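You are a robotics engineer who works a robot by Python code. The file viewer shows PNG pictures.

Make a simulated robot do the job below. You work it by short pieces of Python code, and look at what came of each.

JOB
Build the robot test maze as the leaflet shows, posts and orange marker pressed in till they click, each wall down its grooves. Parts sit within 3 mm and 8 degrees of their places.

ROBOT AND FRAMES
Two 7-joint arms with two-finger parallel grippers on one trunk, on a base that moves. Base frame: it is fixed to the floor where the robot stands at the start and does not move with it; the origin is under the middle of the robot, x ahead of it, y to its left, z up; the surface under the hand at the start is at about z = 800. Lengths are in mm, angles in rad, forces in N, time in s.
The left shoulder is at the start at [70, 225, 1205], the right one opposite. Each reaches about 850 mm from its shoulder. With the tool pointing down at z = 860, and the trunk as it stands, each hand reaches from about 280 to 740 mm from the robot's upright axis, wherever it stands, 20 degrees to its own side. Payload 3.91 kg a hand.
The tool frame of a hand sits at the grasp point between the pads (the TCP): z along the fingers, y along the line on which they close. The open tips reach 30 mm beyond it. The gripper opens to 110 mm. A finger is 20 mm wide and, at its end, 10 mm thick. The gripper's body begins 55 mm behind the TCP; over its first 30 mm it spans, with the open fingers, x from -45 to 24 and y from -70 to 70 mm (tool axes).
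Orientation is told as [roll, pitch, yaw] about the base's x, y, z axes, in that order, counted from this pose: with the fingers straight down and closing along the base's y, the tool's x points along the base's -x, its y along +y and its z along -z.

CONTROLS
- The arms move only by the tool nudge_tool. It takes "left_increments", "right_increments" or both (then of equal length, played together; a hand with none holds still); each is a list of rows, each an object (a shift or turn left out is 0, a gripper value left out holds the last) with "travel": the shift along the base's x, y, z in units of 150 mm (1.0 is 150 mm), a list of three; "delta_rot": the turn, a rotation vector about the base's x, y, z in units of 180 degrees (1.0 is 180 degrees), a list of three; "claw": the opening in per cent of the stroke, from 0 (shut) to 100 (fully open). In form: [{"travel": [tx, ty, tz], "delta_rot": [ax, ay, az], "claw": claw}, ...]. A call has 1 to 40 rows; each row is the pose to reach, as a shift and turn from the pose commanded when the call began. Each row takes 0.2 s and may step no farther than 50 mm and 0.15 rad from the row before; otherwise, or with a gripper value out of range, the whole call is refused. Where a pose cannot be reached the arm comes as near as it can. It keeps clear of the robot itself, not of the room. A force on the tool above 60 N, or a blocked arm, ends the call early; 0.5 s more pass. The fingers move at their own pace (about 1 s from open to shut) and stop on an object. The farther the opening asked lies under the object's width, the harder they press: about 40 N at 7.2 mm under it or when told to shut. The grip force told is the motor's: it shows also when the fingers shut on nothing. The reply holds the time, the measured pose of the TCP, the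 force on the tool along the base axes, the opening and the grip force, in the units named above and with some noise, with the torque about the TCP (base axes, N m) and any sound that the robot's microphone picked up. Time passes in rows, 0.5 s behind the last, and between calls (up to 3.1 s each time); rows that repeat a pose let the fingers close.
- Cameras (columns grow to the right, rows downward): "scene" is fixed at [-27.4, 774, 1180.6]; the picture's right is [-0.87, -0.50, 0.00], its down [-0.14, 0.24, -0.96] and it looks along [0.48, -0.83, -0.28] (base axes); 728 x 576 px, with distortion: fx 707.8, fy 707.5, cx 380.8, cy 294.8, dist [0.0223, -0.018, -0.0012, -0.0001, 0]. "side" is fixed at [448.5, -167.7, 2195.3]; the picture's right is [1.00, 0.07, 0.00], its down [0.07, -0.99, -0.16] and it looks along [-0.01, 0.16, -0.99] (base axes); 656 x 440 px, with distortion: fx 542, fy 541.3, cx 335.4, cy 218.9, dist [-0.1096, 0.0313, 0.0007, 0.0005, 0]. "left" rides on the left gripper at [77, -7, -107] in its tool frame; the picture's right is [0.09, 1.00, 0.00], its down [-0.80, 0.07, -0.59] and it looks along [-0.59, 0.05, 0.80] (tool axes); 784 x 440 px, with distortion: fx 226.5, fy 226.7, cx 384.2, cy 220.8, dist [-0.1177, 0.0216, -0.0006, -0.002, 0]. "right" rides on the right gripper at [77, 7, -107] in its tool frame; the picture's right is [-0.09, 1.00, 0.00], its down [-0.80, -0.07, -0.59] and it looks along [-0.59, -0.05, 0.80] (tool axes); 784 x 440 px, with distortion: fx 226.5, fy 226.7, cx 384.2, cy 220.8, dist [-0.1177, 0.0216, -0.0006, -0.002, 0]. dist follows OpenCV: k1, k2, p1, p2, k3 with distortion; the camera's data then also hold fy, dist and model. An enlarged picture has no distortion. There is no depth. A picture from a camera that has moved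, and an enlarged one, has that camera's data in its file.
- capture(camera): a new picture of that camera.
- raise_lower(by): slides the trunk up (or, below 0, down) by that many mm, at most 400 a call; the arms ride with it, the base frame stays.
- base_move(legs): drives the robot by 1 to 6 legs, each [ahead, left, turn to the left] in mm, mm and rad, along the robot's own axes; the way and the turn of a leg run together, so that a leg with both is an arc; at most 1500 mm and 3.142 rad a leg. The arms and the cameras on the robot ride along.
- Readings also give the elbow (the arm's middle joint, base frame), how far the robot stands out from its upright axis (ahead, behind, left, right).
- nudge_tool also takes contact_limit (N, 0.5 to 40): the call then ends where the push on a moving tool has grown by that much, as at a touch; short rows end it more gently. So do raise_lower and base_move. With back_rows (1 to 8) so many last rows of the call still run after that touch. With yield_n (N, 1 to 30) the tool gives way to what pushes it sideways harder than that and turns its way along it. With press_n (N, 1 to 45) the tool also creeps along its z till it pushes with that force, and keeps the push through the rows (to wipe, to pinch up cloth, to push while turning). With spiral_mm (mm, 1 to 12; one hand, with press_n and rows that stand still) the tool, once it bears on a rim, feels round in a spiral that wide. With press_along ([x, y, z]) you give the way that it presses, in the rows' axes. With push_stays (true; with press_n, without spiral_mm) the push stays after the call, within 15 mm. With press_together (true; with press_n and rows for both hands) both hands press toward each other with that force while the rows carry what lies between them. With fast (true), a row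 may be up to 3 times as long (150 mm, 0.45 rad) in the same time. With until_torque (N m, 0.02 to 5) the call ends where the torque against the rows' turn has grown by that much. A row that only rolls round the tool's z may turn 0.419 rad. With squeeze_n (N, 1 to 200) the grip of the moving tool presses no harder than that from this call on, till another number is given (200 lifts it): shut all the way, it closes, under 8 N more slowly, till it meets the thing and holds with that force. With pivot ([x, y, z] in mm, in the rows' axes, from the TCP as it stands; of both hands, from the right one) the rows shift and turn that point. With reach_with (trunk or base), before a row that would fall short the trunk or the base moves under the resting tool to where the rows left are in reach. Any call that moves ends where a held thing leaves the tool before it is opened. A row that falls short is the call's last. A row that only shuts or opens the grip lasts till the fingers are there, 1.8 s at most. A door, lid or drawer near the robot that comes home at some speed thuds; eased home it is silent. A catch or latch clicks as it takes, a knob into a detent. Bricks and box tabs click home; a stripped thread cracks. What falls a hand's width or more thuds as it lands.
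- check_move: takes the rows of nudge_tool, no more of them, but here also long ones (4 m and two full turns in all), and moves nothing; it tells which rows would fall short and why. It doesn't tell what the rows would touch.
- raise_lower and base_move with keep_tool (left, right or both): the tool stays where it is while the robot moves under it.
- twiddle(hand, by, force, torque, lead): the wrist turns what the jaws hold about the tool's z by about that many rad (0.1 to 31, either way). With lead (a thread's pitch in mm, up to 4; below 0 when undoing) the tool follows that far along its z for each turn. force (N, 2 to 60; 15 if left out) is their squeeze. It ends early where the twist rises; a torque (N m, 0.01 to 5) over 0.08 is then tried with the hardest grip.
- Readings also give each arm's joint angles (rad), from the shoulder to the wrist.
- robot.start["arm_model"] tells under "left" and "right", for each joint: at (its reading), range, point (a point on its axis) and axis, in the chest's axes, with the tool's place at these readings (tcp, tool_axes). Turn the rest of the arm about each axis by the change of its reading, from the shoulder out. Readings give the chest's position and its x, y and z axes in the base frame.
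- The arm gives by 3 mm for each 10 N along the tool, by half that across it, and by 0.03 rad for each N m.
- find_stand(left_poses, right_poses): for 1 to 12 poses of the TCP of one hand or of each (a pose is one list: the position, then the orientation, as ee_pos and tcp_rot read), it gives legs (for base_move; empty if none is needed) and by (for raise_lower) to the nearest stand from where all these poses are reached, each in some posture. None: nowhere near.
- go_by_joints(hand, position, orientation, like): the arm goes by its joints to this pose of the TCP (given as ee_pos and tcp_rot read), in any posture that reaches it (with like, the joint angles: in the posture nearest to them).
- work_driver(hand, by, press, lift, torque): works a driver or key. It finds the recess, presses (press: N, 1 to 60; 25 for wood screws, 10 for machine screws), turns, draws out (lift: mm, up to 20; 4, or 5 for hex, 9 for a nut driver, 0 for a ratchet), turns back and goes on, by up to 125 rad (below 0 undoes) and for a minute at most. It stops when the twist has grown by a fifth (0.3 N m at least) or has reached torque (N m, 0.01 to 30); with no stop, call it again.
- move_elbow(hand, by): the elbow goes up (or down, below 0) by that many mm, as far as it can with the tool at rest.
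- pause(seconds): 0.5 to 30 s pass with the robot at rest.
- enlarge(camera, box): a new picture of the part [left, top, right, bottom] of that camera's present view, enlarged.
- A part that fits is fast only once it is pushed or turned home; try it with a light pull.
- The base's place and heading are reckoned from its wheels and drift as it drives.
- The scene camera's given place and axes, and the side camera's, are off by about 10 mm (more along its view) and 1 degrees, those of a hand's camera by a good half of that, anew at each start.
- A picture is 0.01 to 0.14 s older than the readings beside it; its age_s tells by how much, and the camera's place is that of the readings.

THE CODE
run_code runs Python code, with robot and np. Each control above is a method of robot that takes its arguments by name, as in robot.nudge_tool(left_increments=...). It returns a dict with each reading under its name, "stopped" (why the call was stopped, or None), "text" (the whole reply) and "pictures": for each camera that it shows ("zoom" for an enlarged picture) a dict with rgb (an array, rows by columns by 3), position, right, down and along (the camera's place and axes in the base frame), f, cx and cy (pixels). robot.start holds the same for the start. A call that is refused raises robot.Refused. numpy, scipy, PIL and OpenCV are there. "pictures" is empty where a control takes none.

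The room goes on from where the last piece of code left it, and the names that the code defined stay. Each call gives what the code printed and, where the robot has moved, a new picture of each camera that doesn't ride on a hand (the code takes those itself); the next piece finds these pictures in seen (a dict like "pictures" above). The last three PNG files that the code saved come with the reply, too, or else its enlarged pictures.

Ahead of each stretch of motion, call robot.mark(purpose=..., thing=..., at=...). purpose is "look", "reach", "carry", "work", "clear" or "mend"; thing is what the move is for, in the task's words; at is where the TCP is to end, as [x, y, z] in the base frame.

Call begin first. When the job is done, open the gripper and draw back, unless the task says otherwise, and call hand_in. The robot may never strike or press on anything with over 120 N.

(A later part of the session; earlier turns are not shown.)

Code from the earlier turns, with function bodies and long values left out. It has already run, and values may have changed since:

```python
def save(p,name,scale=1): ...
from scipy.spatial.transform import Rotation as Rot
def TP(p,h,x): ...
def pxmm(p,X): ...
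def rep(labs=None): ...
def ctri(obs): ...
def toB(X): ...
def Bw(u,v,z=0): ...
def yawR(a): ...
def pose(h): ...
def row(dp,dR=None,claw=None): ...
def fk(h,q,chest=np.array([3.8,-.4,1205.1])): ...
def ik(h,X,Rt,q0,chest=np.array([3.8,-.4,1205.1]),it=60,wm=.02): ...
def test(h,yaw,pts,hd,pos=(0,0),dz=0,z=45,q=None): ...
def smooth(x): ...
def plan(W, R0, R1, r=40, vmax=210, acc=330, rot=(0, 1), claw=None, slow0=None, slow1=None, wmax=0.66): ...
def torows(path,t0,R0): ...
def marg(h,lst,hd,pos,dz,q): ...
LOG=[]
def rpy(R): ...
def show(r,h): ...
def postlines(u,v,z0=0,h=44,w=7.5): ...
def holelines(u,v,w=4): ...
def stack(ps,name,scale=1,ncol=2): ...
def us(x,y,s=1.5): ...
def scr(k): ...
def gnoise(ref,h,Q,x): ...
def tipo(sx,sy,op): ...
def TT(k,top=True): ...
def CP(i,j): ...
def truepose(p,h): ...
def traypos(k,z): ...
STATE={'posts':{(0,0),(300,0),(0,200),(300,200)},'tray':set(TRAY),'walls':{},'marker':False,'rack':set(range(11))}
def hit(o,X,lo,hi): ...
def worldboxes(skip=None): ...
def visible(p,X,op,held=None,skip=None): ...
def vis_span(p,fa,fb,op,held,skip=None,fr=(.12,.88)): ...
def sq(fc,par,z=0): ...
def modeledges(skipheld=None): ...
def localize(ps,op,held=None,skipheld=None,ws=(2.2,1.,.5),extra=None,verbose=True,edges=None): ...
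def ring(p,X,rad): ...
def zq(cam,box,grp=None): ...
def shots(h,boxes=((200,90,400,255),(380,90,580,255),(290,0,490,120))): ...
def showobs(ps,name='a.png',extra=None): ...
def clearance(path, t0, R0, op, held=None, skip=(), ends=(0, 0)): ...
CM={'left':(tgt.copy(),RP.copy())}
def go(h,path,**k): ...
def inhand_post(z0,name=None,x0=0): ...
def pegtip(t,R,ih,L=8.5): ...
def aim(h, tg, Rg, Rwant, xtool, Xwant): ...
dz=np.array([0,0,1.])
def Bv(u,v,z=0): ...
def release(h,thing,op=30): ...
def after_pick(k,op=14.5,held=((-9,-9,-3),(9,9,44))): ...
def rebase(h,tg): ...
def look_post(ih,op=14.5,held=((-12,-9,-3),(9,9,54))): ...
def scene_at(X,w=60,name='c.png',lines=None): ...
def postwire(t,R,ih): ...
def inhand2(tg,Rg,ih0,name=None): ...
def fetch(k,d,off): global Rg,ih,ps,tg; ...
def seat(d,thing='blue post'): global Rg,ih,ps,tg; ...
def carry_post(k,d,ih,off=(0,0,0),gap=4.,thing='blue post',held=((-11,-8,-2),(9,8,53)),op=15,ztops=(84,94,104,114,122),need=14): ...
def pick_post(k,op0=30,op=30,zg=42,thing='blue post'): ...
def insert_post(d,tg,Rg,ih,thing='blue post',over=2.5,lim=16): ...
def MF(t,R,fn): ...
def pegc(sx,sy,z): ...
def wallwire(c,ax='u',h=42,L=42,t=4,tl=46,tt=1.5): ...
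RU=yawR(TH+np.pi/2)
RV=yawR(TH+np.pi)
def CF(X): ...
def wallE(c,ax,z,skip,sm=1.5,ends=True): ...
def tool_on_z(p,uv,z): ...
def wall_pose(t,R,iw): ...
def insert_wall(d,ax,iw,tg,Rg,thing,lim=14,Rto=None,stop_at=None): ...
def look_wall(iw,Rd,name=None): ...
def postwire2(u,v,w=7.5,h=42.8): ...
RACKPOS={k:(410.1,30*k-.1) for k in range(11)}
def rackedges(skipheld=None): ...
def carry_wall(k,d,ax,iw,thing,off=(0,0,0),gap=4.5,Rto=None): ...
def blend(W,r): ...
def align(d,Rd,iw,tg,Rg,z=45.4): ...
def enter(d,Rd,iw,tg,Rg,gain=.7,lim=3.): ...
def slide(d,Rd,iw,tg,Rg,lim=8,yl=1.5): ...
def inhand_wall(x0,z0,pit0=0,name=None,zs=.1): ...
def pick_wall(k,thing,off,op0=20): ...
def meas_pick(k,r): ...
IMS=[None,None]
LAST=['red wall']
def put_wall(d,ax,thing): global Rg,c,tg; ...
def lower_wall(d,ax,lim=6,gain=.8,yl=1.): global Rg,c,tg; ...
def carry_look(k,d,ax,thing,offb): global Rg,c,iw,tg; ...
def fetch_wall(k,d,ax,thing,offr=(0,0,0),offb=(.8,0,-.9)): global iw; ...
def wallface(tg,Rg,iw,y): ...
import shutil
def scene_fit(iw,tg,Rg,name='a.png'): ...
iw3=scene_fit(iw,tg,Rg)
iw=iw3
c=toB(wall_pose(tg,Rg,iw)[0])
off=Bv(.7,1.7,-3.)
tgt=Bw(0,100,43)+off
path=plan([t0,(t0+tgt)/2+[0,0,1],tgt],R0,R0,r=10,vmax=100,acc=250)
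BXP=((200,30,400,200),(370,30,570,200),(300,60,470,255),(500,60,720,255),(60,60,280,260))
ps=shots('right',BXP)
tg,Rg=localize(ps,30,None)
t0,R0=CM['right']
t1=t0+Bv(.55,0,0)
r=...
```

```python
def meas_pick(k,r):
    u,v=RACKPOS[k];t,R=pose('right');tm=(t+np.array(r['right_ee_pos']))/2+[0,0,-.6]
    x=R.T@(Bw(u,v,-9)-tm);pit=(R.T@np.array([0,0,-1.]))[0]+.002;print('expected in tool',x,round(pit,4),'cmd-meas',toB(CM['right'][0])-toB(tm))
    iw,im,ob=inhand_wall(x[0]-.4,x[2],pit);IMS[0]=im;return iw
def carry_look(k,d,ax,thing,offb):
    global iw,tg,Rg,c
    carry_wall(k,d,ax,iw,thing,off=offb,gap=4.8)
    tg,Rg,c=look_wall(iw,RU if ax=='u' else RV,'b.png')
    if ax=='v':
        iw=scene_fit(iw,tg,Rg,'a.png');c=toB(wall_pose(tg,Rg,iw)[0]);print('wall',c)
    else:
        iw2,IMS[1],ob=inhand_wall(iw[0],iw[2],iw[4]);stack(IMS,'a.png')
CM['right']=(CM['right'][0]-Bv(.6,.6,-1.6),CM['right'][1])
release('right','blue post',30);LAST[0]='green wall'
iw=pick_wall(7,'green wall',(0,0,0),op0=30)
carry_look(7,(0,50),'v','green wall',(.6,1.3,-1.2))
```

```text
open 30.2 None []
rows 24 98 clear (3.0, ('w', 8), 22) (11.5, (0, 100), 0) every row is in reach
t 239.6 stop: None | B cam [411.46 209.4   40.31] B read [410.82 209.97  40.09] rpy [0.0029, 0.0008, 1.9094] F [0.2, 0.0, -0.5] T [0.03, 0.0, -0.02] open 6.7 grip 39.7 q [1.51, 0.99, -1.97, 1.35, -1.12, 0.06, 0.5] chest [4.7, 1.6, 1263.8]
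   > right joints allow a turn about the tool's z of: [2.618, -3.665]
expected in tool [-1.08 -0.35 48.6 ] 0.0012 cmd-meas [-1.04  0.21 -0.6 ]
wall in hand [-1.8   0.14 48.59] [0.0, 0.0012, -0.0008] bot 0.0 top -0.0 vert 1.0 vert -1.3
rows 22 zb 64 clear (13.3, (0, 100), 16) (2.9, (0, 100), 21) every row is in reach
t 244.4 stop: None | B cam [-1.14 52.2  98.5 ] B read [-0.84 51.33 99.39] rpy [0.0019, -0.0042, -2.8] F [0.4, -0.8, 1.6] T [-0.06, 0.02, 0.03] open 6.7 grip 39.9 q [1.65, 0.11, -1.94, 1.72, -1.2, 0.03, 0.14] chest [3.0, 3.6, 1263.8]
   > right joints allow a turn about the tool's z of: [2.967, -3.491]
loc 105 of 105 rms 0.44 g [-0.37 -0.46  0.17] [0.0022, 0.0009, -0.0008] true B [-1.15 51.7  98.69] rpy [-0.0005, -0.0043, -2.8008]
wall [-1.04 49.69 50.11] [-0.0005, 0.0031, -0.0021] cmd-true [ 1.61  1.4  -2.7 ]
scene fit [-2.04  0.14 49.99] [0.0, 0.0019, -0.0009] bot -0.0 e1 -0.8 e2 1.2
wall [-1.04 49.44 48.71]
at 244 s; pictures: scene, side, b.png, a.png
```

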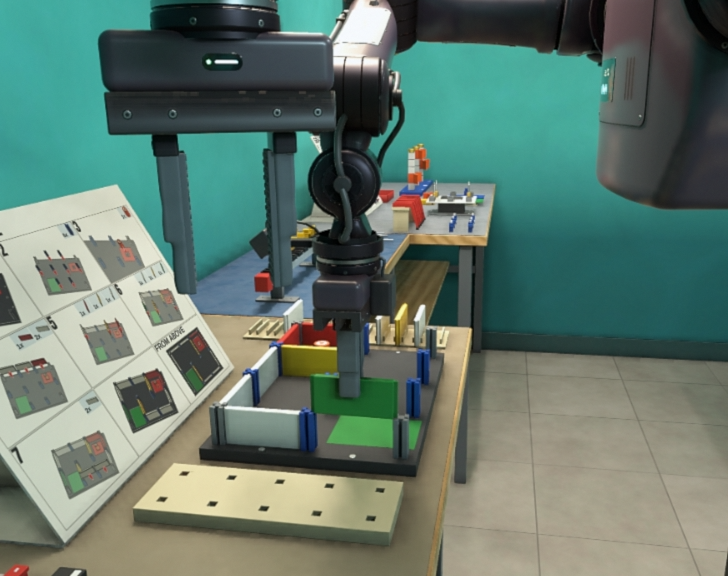

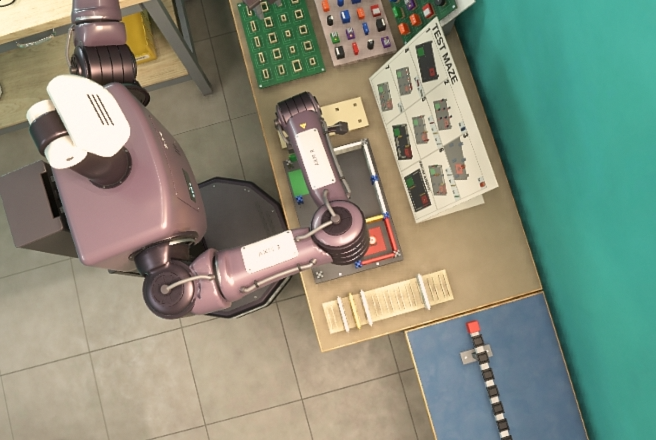

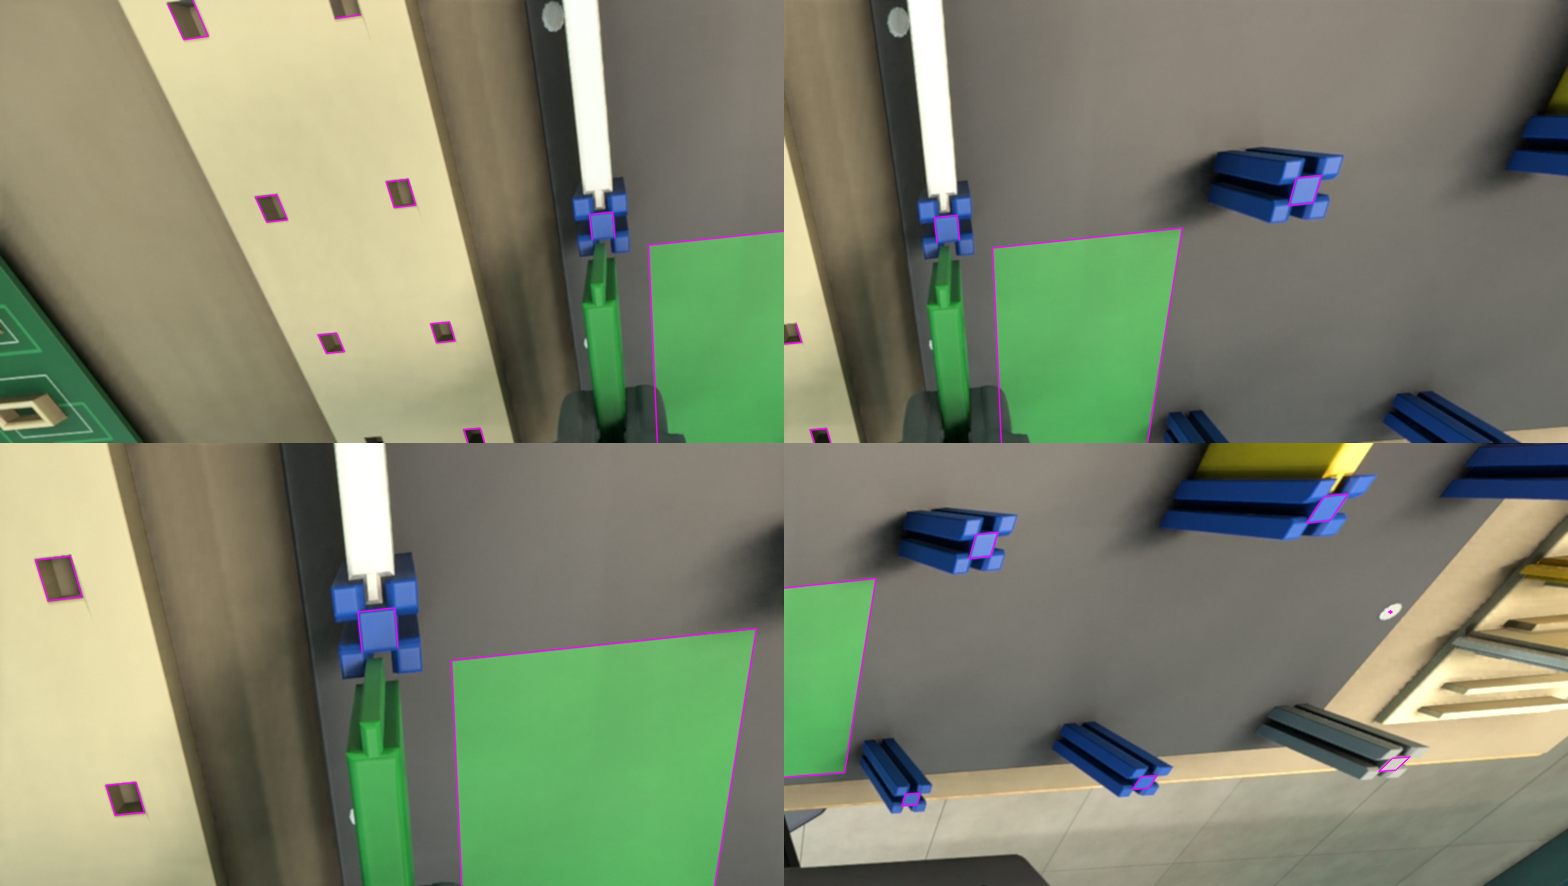

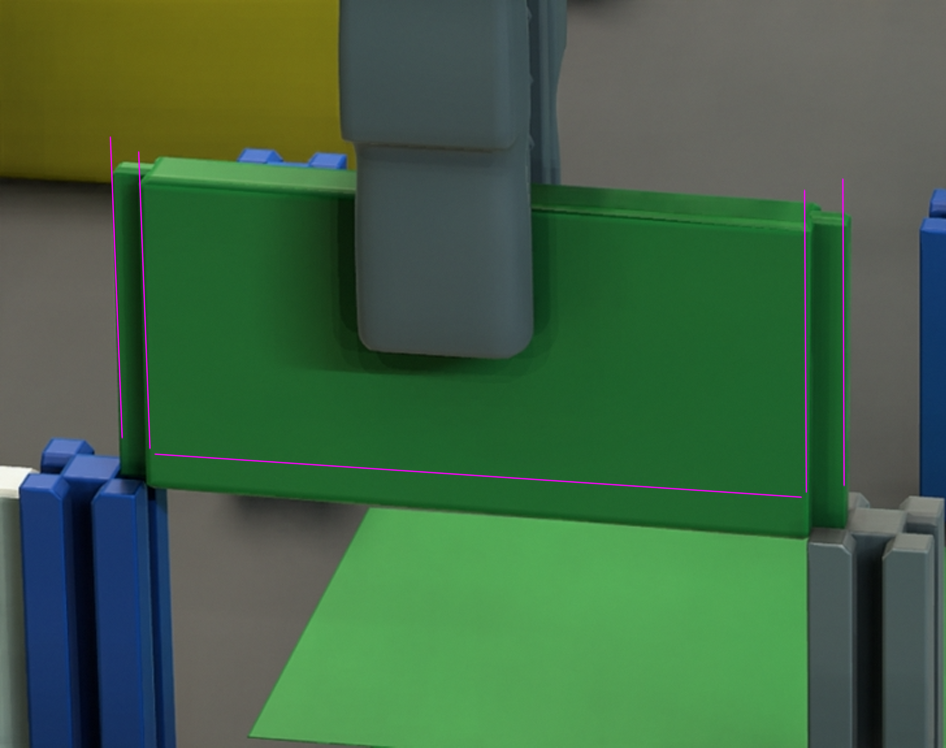

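```python
print(LOG[-1][1])
iw0=iw.copy();iw0[2]=55.3;iw0[0]=-1.8
iw2,IMS[1],ob=inhand_wall(iw0[0],iw0[2],iw0[4],zs=.1);stack(IMS,'b.png')
iw=scene_fit(iw2,tg,Rg,'a.png');cc,Rw=wall_pose(tg,Rg,iw);c=toB(cc);print('wall',c,Rot.from_matrix(Rw@RV.T).as_rotvec().round(4).tolist())
```

```text
244.4
wall in hand [-0.9   0.21 55.3 ] [0.0, 0.0019, -0.0003] bot -0.0 vert -0.3
scene fit [-0.85  0.2  55.51] [0.0001, 0.0118, -0.0] b1 -0.9 b2 -0.0 t1 -0.1 t2 1.1 bot -0.0
wall [-0.98 50.61 43.19] [0.0031, -0.0069, -0.0029]
at 244 s; pictures: b.png, a.png
```

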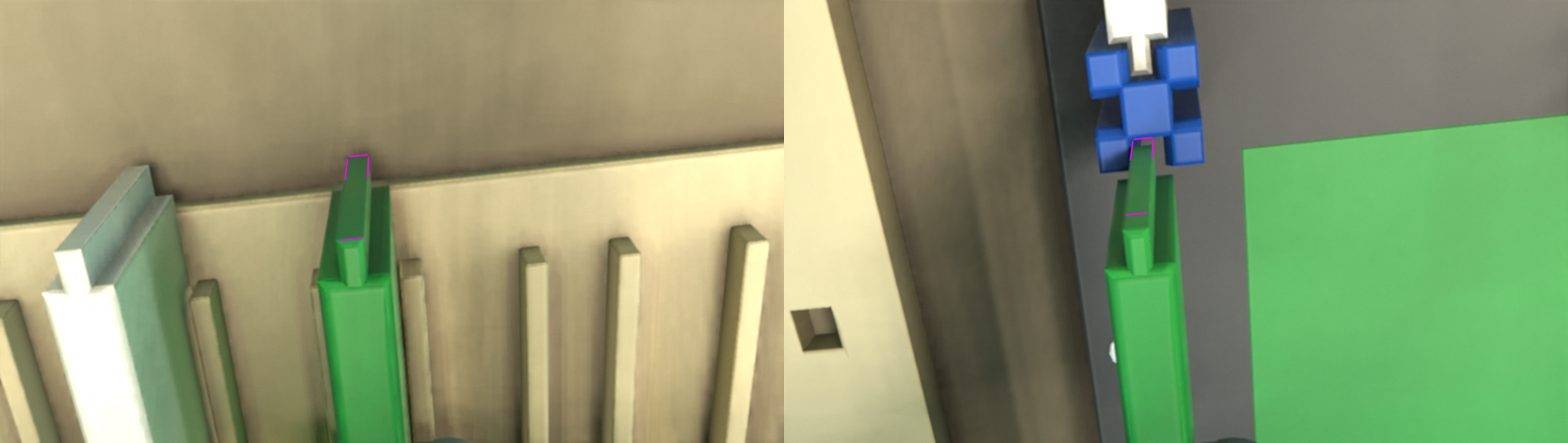

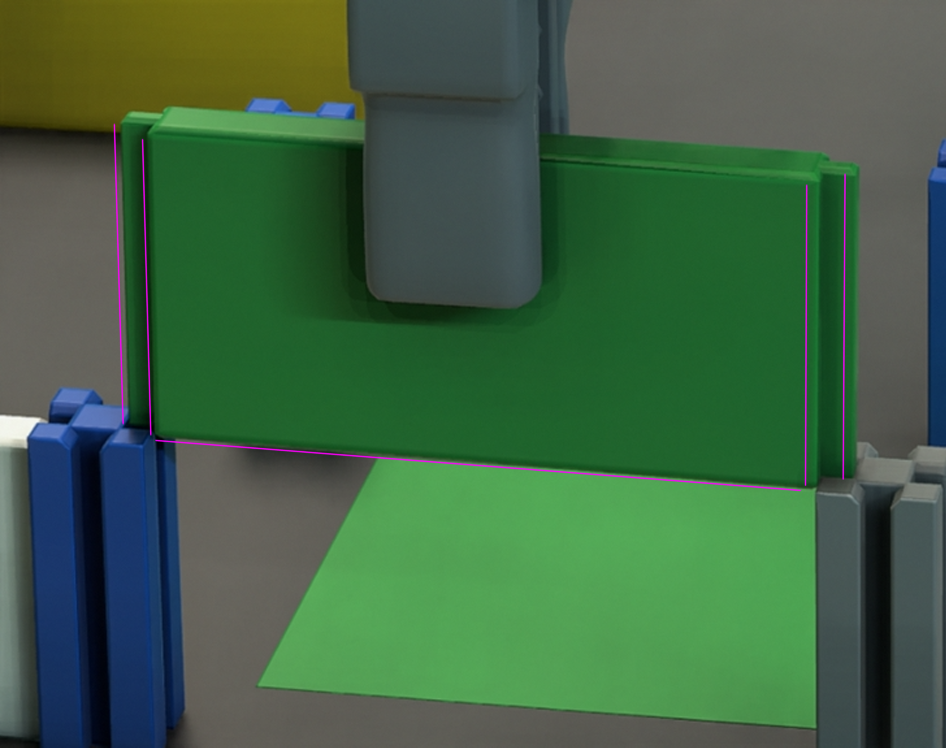

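```python
iw0=iw.copy();iw0[0]=-1.75;iw0[4]=.007
iw=scene_fit(iw0,tg,Rg,'a.png');cc,Rw=wall_pose(tg,Rg,iw);c=toB(cc);print('wall',c,Rot.from_matrix(Rw@RV.T).as_rotvec().round(4).tolist())
p=zq('right',[360,95,415,135]);save(p,'b.png',1.3)
```

```text
scene fit [-1.77  0.18 55.51] [0.0002, 0.0125, 0.0] b1 -0.8 b2 -0.2 t1 0.0 t2 1.0 bot 0.0 e1 -1.2 e2 1.0
wall [-1.   49.69 43.19] [0.0035, -0.0076, -0.003]
at 244 s; pictures: a.png, b.png
```

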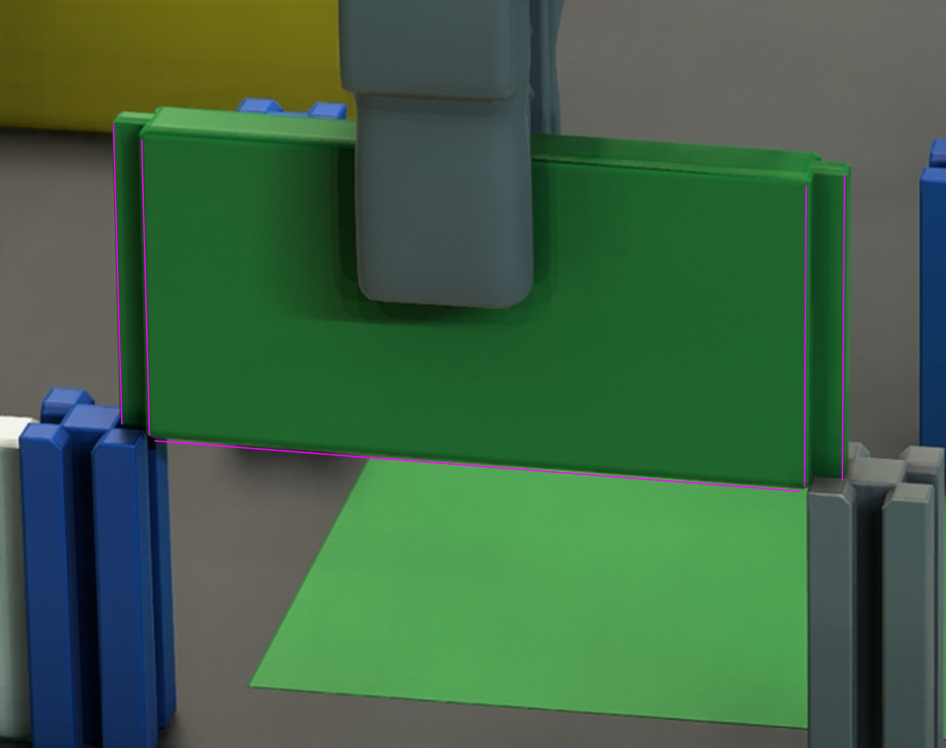

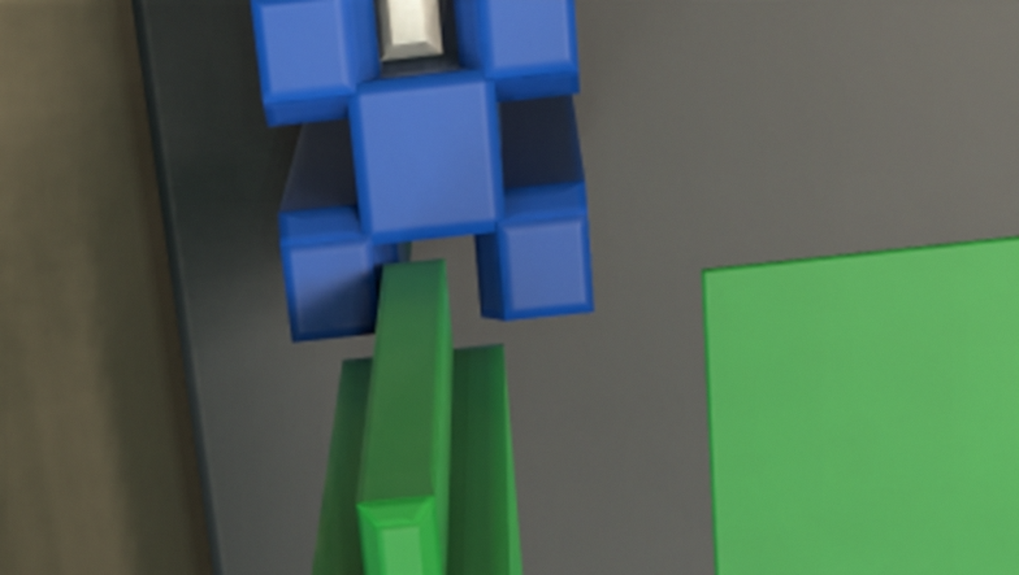

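```python
def aimpos(d,ax): return np.array(d,float)+([.15,0] if ax=='u' else [0,.15])
def align_slow(d,ax,zs,rot_thr=.005):
    global tg,Rg,c
    Rd=RU if ax=='u' else RV;a=aimpos(d,ax);cc,Rw=wall_pose(tg,Rg,iw);e=Rot.from_matrix(Rd@Rw.T).as_rotvec()
    if np.linalg.norm(e)<rot_thr: e=e*0
    t1,R1=aim('right',tg,Rg,Rot.from_rotvec(e).as_matrix()@Rg,iw[:3],Bw(*a,0))
    r=go('right',[(t1+dz*z,R1,None) for z in zs],contact_limit=3.5);show(r,'right');tg,Rg,c=look_wall(iw,Rd)
    assert r['stopped'] is None and 'heard' not in r['text'];return r
r=align_slow((0,50),'v',(43.5,43.4))
p=zq('right',[360,95,415,135]);save(p,'b.png',1.)
```

```text
t 245.6 stop: None | B cam [ 1.44 53.19 98.14] B read [ 0.65 52.82 97.89] rpy [0.0014, -0.006, -2.795] F [0.0, 1.9, 1.1] T [0.06, 0.09, -0.06] open 6.7 grip 40.0 q [1.65, 0.12, -1.94, 1.72, -1.2, 0.03, 0.12] chest [2.5, 4.0, 1263.7]
   > right joints allow a turn about the tool's z of: [2.967, -3.491]
   > heard: pop
loc 102 of 102 rms 0.44 g [-0.03 -0.01  0.16] [0.0035, 0.0029, 0.0005] true B [ 1.03 52.99 98.45] rpy [-0.0029, -0.0075, -2.7944]
wall [ 1.06 50.81 42.95] [0.0046, -0.0037, 0.0033] cmd-true [ 0.39  1.02 -2.26]
Traceback (most recent call last):
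  File "code94", line 10, in <module>
    r=align_slow((0,50),'v',(43.5,43.4))
  File "code94", line 9, in align_slow
    assert r['stopped'] is None and 'heard' not in r['text'];return r
           ^^^^^^^^^^^^^^^^^^^^^^^^^^^^^^^^^^^^^^^^^^^^^^^^^
AssertionError
at 246 s; pictures: scene, side, 740_zoom.png, 741_zoom.png, 742_zoom.png
```

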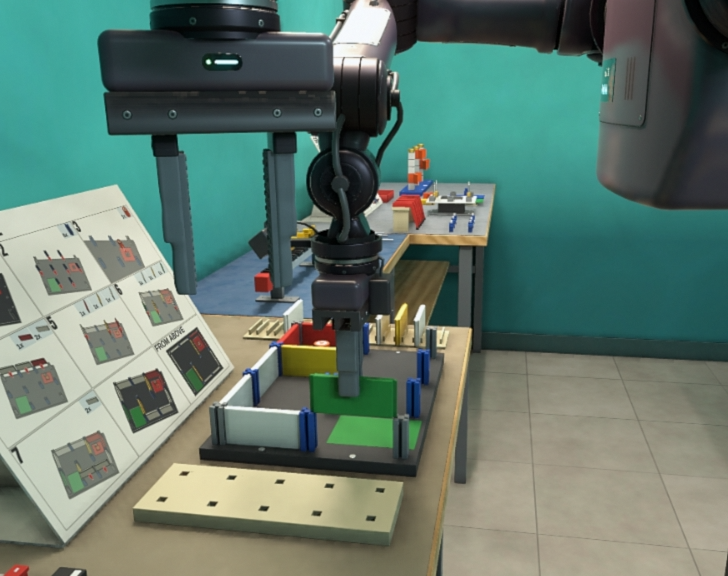

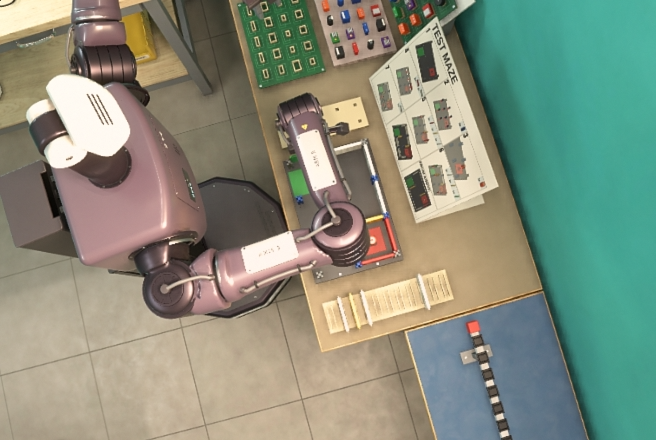

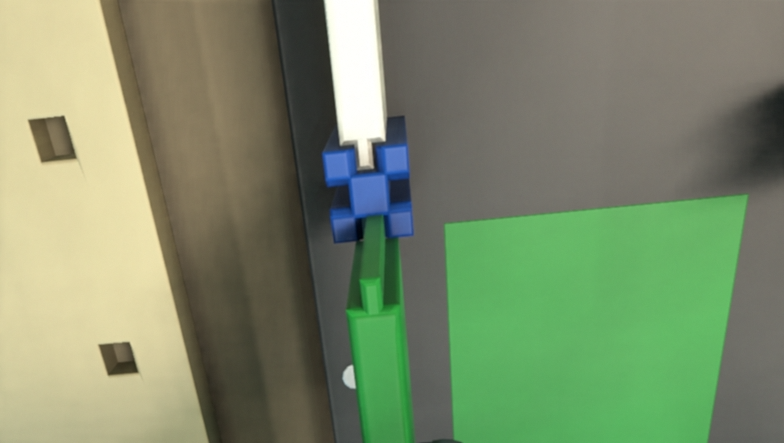

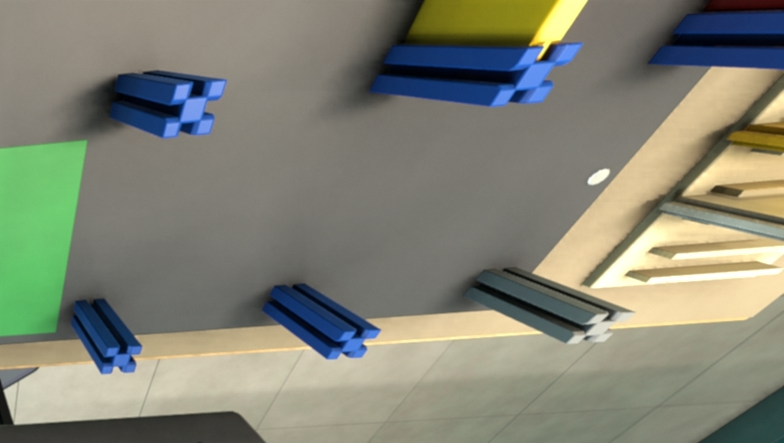

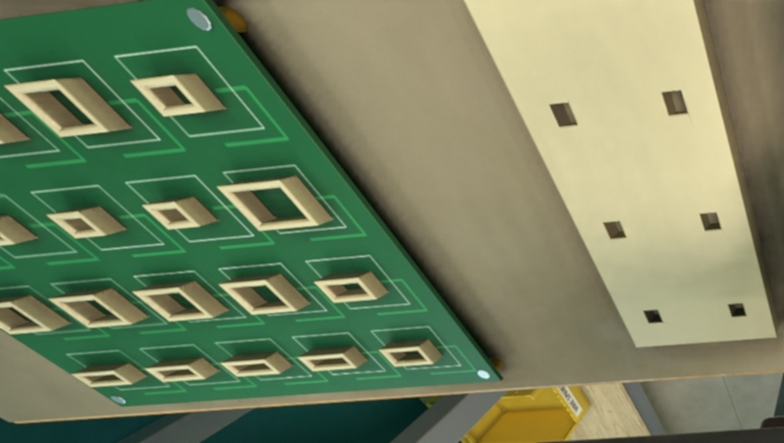

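```python
t0,R0=CM['right'];t1=t0+Bv(-.55,-.3,-c[2])
robot.mark(purpose='carry',thing='green wall',at=[float(x) for x in Bw(0,52,55.5)])
r=go('right',[(t0,R0,0)]+[(t1+dz*z,R0,0) for z in(42.9,42,41,39.7,38,36)],contact_limit=2.5,squeeze_n=3);show(r,'right')
tg,Rg,c=look_wall(iw,RV)
iw0=iw.copy();iw=scene_fit(iw0,tg,Rg,'a.png');cc,Rw=wall_pose(tg,Rg,iw);c=toB(cc);print('wall',c,Rot.from_matrix(Rw@RV.T).as_rotvec().round(4).tolist())
p=zq('right',[360,95,415,135]);save(p,'b.png',1.)
```

```text
t 246.9 stop: stopped in row 4 (right hand): the force on the tool changed by as much as was asked; the commanded pose now lies on the row's line, as far along as the tool got | B cam [ 1.69 53.35 98.27] B read [ 0.97 53.13 97.99] rpy [0.0026, -0.0078, -2.7963] F [-0.6, 0.4, 0.2] T [0.04, 0.0, -0.01] open 7.7 grip 5.2 q [1.65, 0.12, -1.94, 1.72, -1.2, 0.03, 0.12] chest [3.0, 3.7, 1263.6]
   > right joints allow a turn about the tool's z of: [2.967, -3.491]
   > heard: snap
   > stopped in row 4 (right hand): the force on the tool changed by as much as was asked; the commanded pose now lies on the row's line, as far along as the tool got
loc 103 of 103 rms 0.41 g [0.16 0.   0.17] [0.0033, 0.0034, 0.0005] true B [ 1.33 53.27 98.64] rpy [-0.0017, -0.0099, -2.7958]
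wall [ 1.42 50.96 43.14] [0.0027, -0.0019, 0.0019] cmd-true [-0.47  0.44 -9.4 ]
scene fit [-1.59  0.17 55.44] [0.0004, 0.0184, 0.0001] b1 -0.7 b2 -0.4 t1 -0.0 t2 1.3 bot -0.0 e1 -1.0 e2 1.3
wall [ 1.41 51.13 43.22] [0.0048, -0.0073, 0.0018]
at 247 s; pictures: scene, side, a.png, b.png
```

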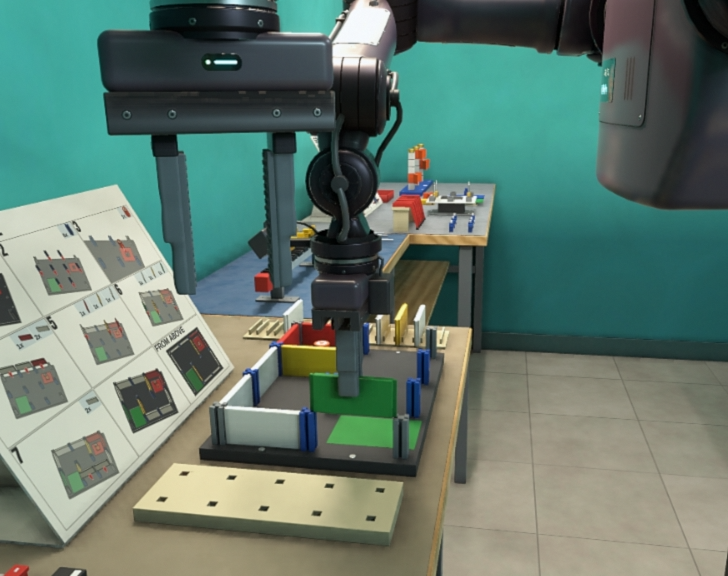

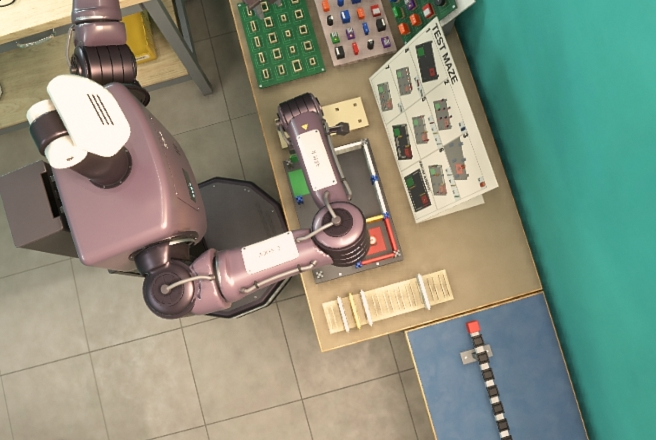

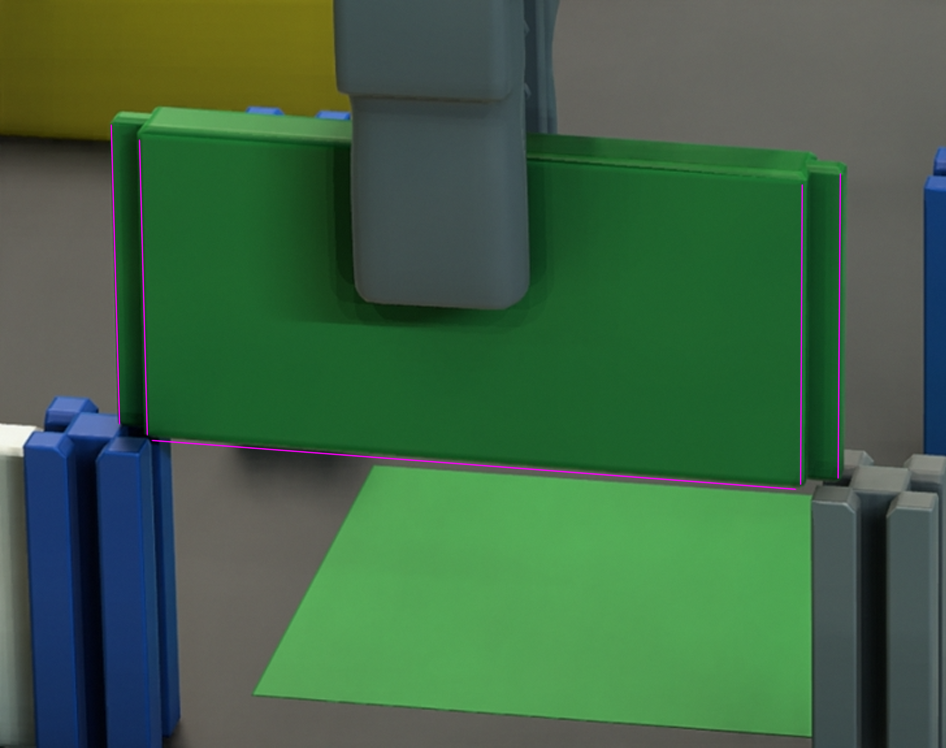

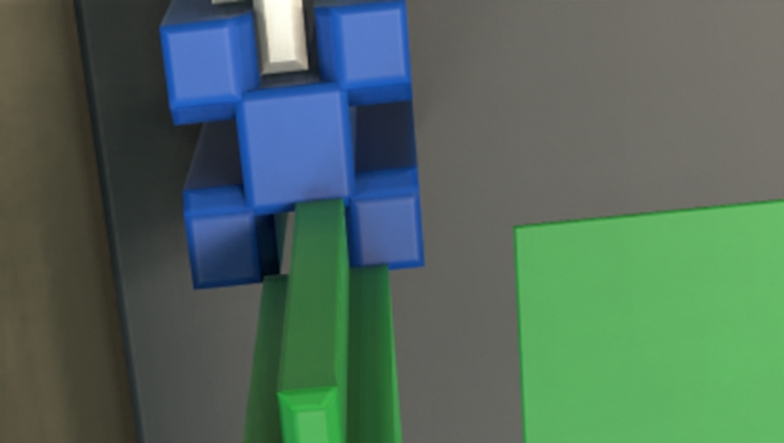

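```python
p=scene_at(Bw(0,50,40),w=130,name='a.png')
p=zq('right',[300,60,480,200],'Rx1');save(p['rgb'],'b.png') if False else None
from PIL import Image
Image.fromarray(p['rgb']).save('b.png')
pp=robot.capture(camera='scene')['pictures']['scene'];Image.fromarray(pp['rgb']).save('c.png')
```

```text
at 247 s; pictures: a.png, b.png, c.png
```

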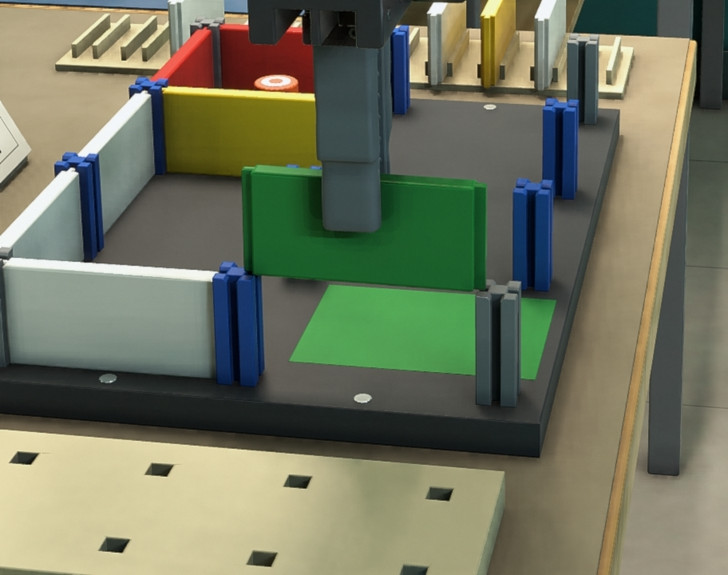

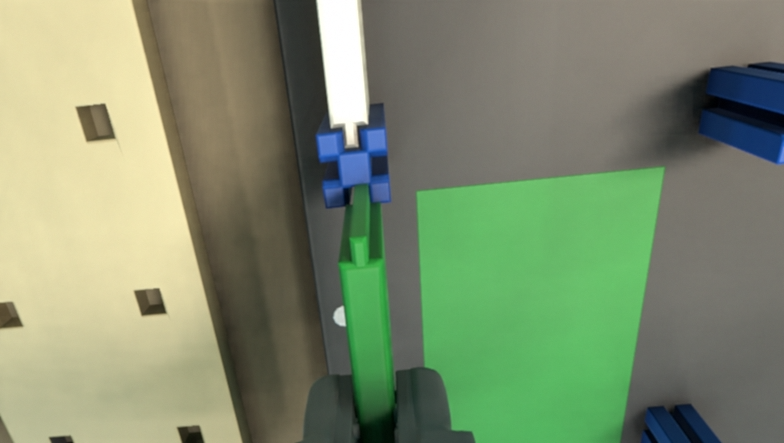

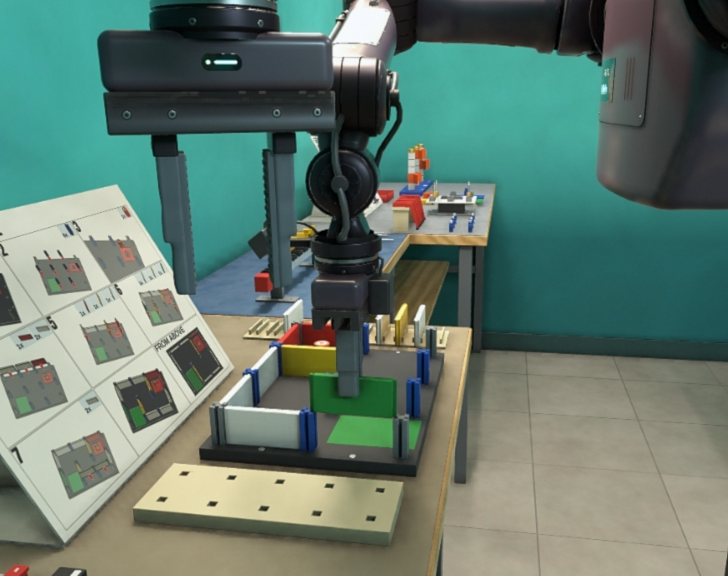

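```python
CM['right']=(np.array([*CM['right'][0][:2],tg[2]-2.3]),CM['right'][1])
tg,Rg,c=look_wall(iw,RV)
iw=scene_fit(iw,tg,Rg,'a.png');c=toB(wall_pose(tg,Rg,iw)[0]);print(c)
r=robot.pause(seconds=.5) if False else None
```

```text
loc 103 of 103 rms 0.42 g [0.2  0.01 0.16] [0.0032, 0.0036, 0.0005] true B [ 1.33 53.29 98.64] rpy [-0.0017, -0.01, -2.7958]
wall [ 1.41 51.14 43.22] [0.0047, -0.0071, 0.0018] cmd-true [-0.47  0.42 -2.3 ]
scene fit [-1.57  0.16 55.43] [0.0005, 0.0202, 0.0001] b1 -0.5 b2 -0.6 t1 0.2 t2 0.9 bot -0.0 e1 -1.0 e2 1.1
[ 1.4  51.17 43.23]
at 247 s; pictures: a.png
```

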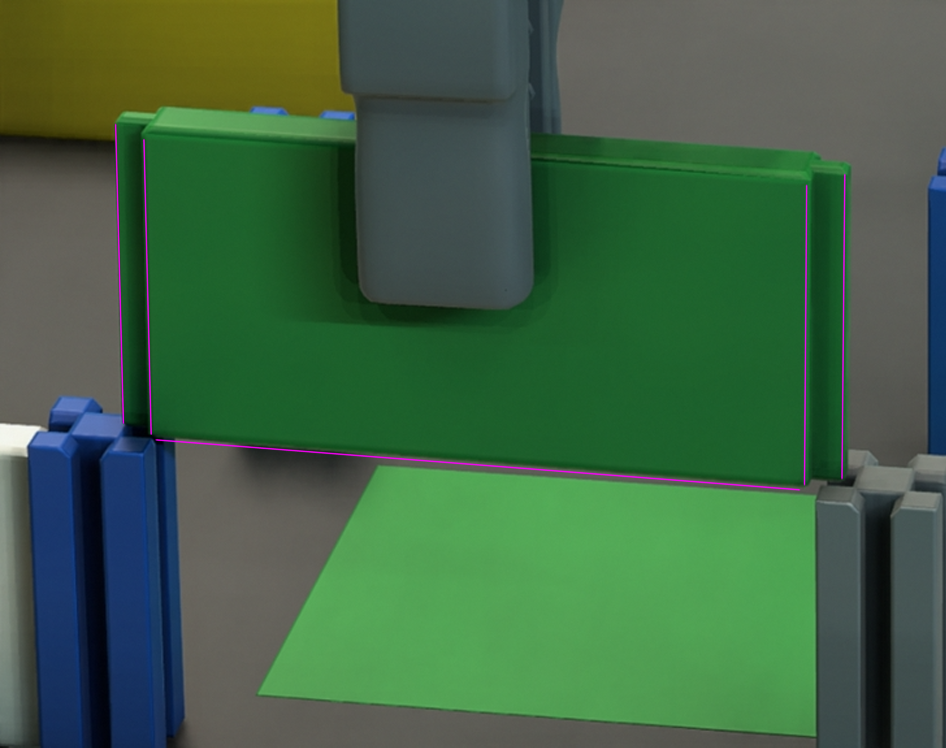

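```python
t0,R0=CM['right']
robot.mark(purpose='carry',thing='green wall',at=[float(x) for x in Bw(0,50,0)-RV@iw[:3]])
r=go('right',[(t0+Bv(-.2,-.1,1.6),R0,None),(t0+Bv(-.6,-.4,2.),R0,None)]);show(r,'right')
tg,Rg,c=look_wall(iw,RV)
iw=scene_fit(iw,tg,Rg,'a.png');c=toB(wall_pose(tg,Rg,iw)[0]);print(c)
p=zq('right',[335,85,440,175]);Image.fromarray(p['rgb']).save('b.png')
```

```text
t 247.7 stop: None | B cam [ 0.02 53.2  99.6 ] B read [  0.13  53.43 101.19] rpy [-0.0007, -0.0079, -2.7949] F [-0.5, 0.3, -0.8] T [-0.01, -0.02, -0.03] open 7.7 grip 5.0 q [1.66, 0.12, -1.94, 1.72, -1.2, 0.03, 0.13] chest [2.9, 3.8, 1263.7]
   > right joints allow a turn about the tool's z of: [2.967, -3.491]
loc 106 of 106 rms 0.42 g [-0.56 -0.82  1.3 ] [0.0009, 0.0014, -0.0004] true B [  0.42  52.29 100.99] rpy [-0.0021, -0.0089, -2.7954]
wall [ 0.47 50.23 45.58] [0.0062, -0.0098, 0.0023] cmd-true [-0.16  1.03 -2.66]
scene fit [-1.61  0.13 55.39] [0.0005, 0.0202, 0.0001] b1 -0.3 b2 -0.9 t1 0.2 t2 0.8 bot 0.1 e1 -1.4 e2 0.2
[ 0.44 50.18 45.62]
at 248 s; pictures: scene, side, a.png, b.png
```

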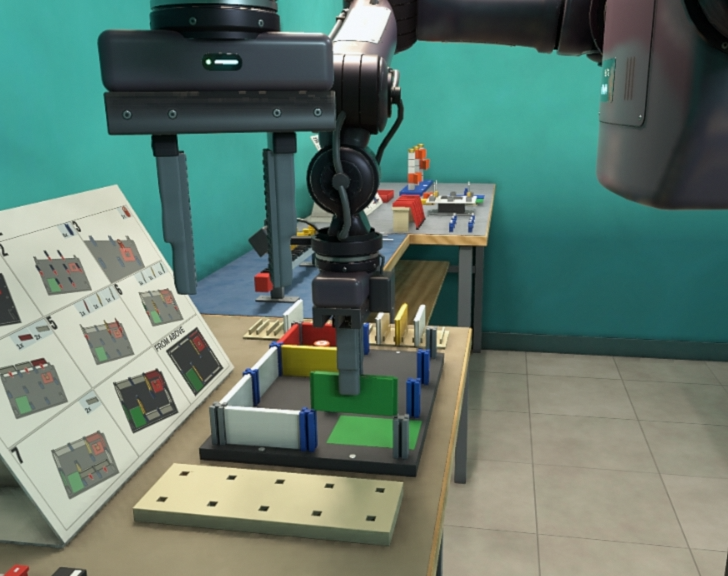

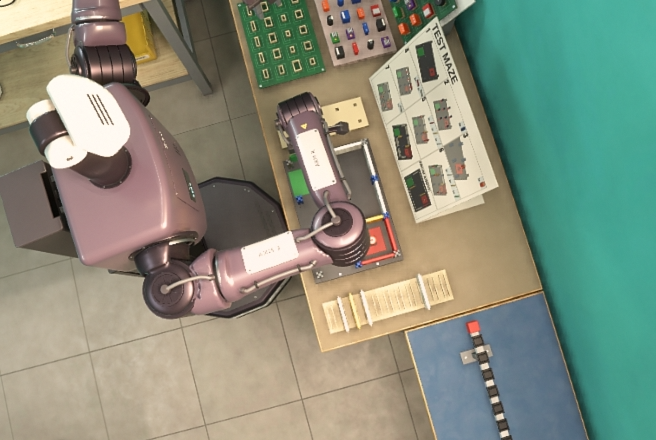

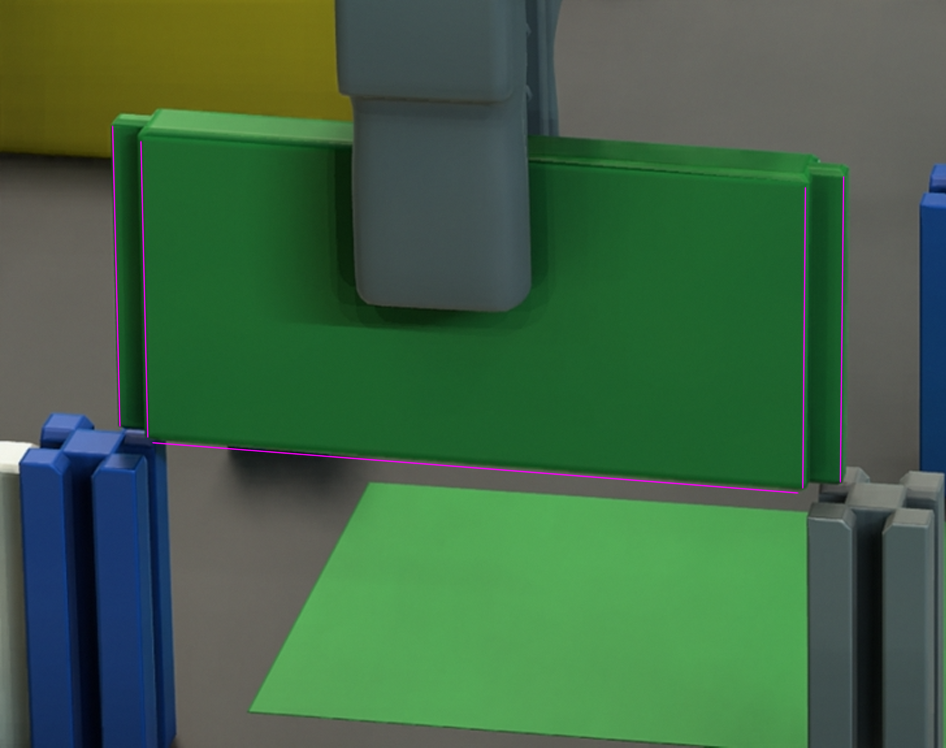

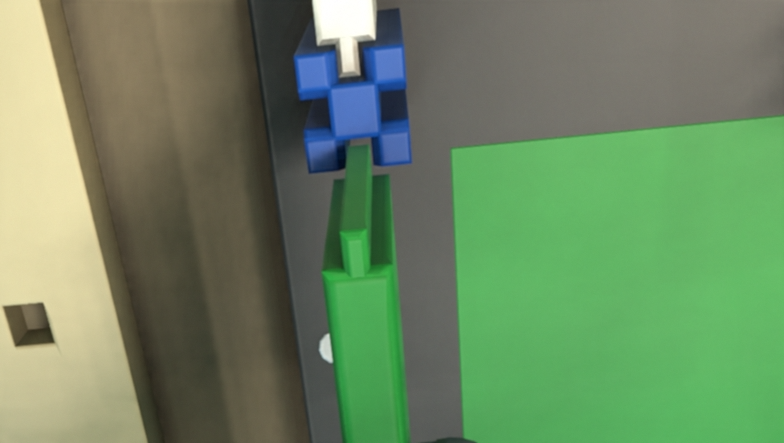

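```python
r=lower_wall((0,50),'v',lim=5,gain=.7,yl=1.)
```

```text
t 251.2 stop: None | B cam [-0.18 53.25 53.73] B read [ 0.32 53.36 54.09] rpy [0.0003, -0.0096, -2.7946] F [-0.2, 0.3, 2.0] T [0.01, 0.07, 0.0] open 7.5 grip 5.0 q [1.57, 0.09, -2.0, 1.64, -1.14, -0.03, 0.08] chest [2.8, 3.7, 1263.7]
   > right joints allow a turn about the tool's z of: [2.967, -3.491]
loc 82 of 82 rms 0.53 g [-0.05 -0.54  1.22] [0.0016, 0.0016, -0.0008] true B [ 0.03 52.92 55.04] rpy [-0.0017, -0.0106, -2.7954]
wall [ 0.07 50.72 -0.32] [0.0054, -0.0083, 0.0024] cmd-true [-0.08  0.27 -3.53]
at 251 s; pictures: scene, side, c.png
```

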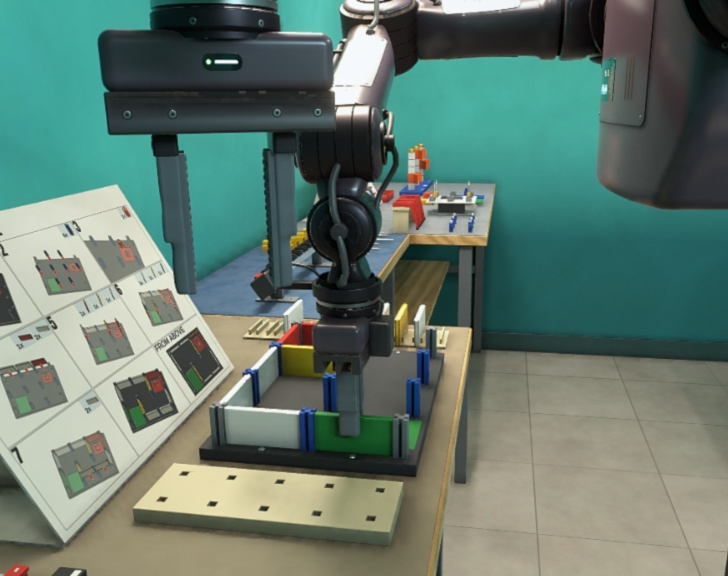

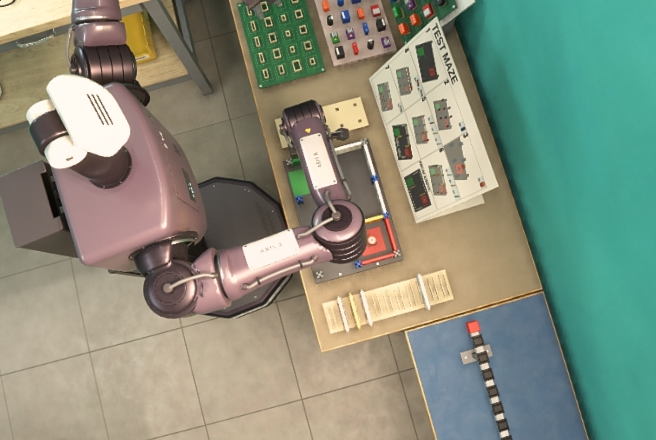

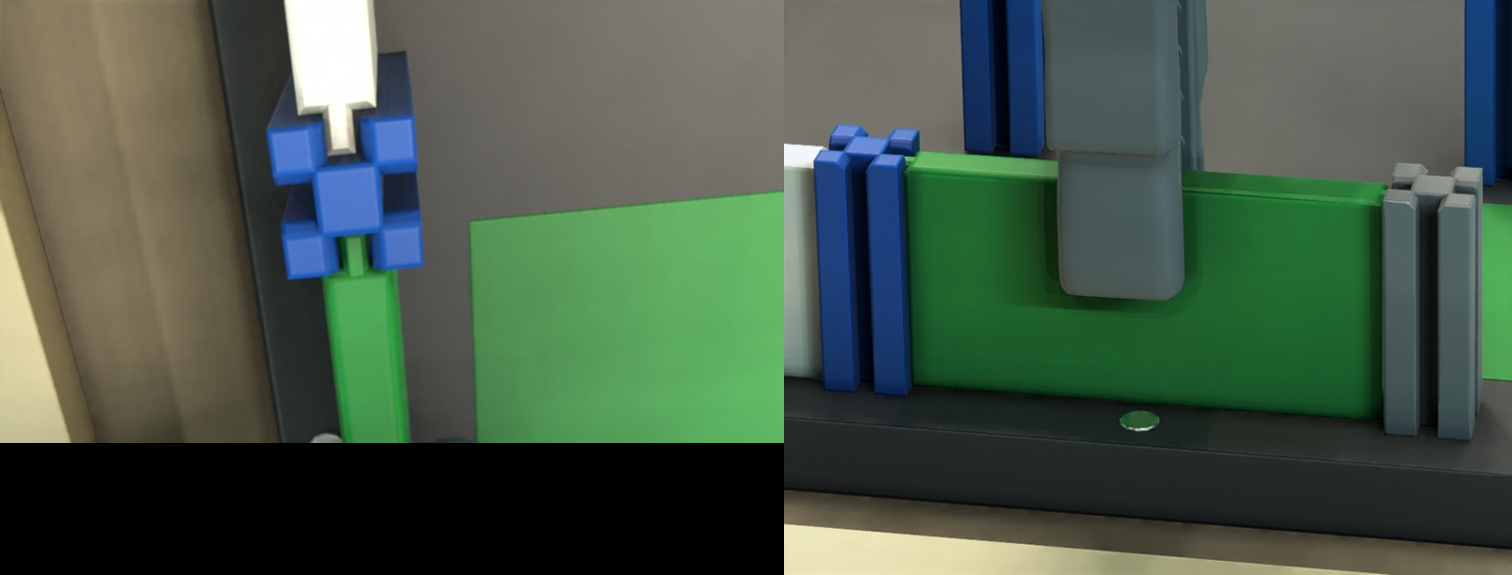

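```python
print(LAST,RACKPOS)
def release(h,thing,op=30,**k):
    t0,R0=CM[h];robot.mark(purpose='clear',thing=thing,at=[float(x) for x in t0])
    r=go(h,[(t0,R0,op)],**k);print('open',r[h+'_opening'],r['stopped'],[l for l in r['text'].split('\n') if 'heard' in l]);assert 'heard' not in r['text'];return r
CM['right']=(CM['right'][0]+dz*1.0,CM['right'][1]) if False else CM['right']
release('right','green wall',20,squeeze_n=12);LAST[0]='yellow wall'
iw=pick_wall(2,'yellow wall',(-.4,.1,-.3))
stack([IMS[0]],'a.png')
```

```text
['green wall'] {0: (410.1, -0.1), 1: (410.1, 29.9), 2: (410.1, 59.9), 3: (410.1, 89.9), 4: (np.float64(409.7397417267233), np.float64(119.76148079499916)), 5: (410.1, 149.9), 6: (410.1, 179.9), 7: (410.1, 209.9), 8: (410.1, 239.9), 9: (410.1, 269.9), 10: (410.1, 299.9)}
open 19.5 None []
rows 23 98 clear (2.7, ('w', 1), 21) (6.5, (0, 50), 0) every row is in reach
t 257.8 stop: None | B cam [412.34  58.58  41.99] B read [411.71  59.68  41.59] rpy [0.0036, 0.0023, 1.9186] F [0.4, 0.5, 2.0] T [0.03, 0.0, -0.01] open 7.5 grip 7.9 q [1.5, 1.4, -2.02, 1.93, -1.08, -0.19, 0.6] chest [3.3, 0.7, 1270.3]
   > right joints allow a turn about the tool's z of: [2.269, -3.665]
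expected in tool [-2.04 -0.96 50.18] -0.0003 cmd-meas [-2.32  0.87 -2.49]
wall in hand [-1.09  0.18 50.18] [0.0, -0.0004, -0.0005] bot 0.0 top -0.9 vert 0.9 vert -1.2
at 258 s; pictures: scene, side, a.png
```

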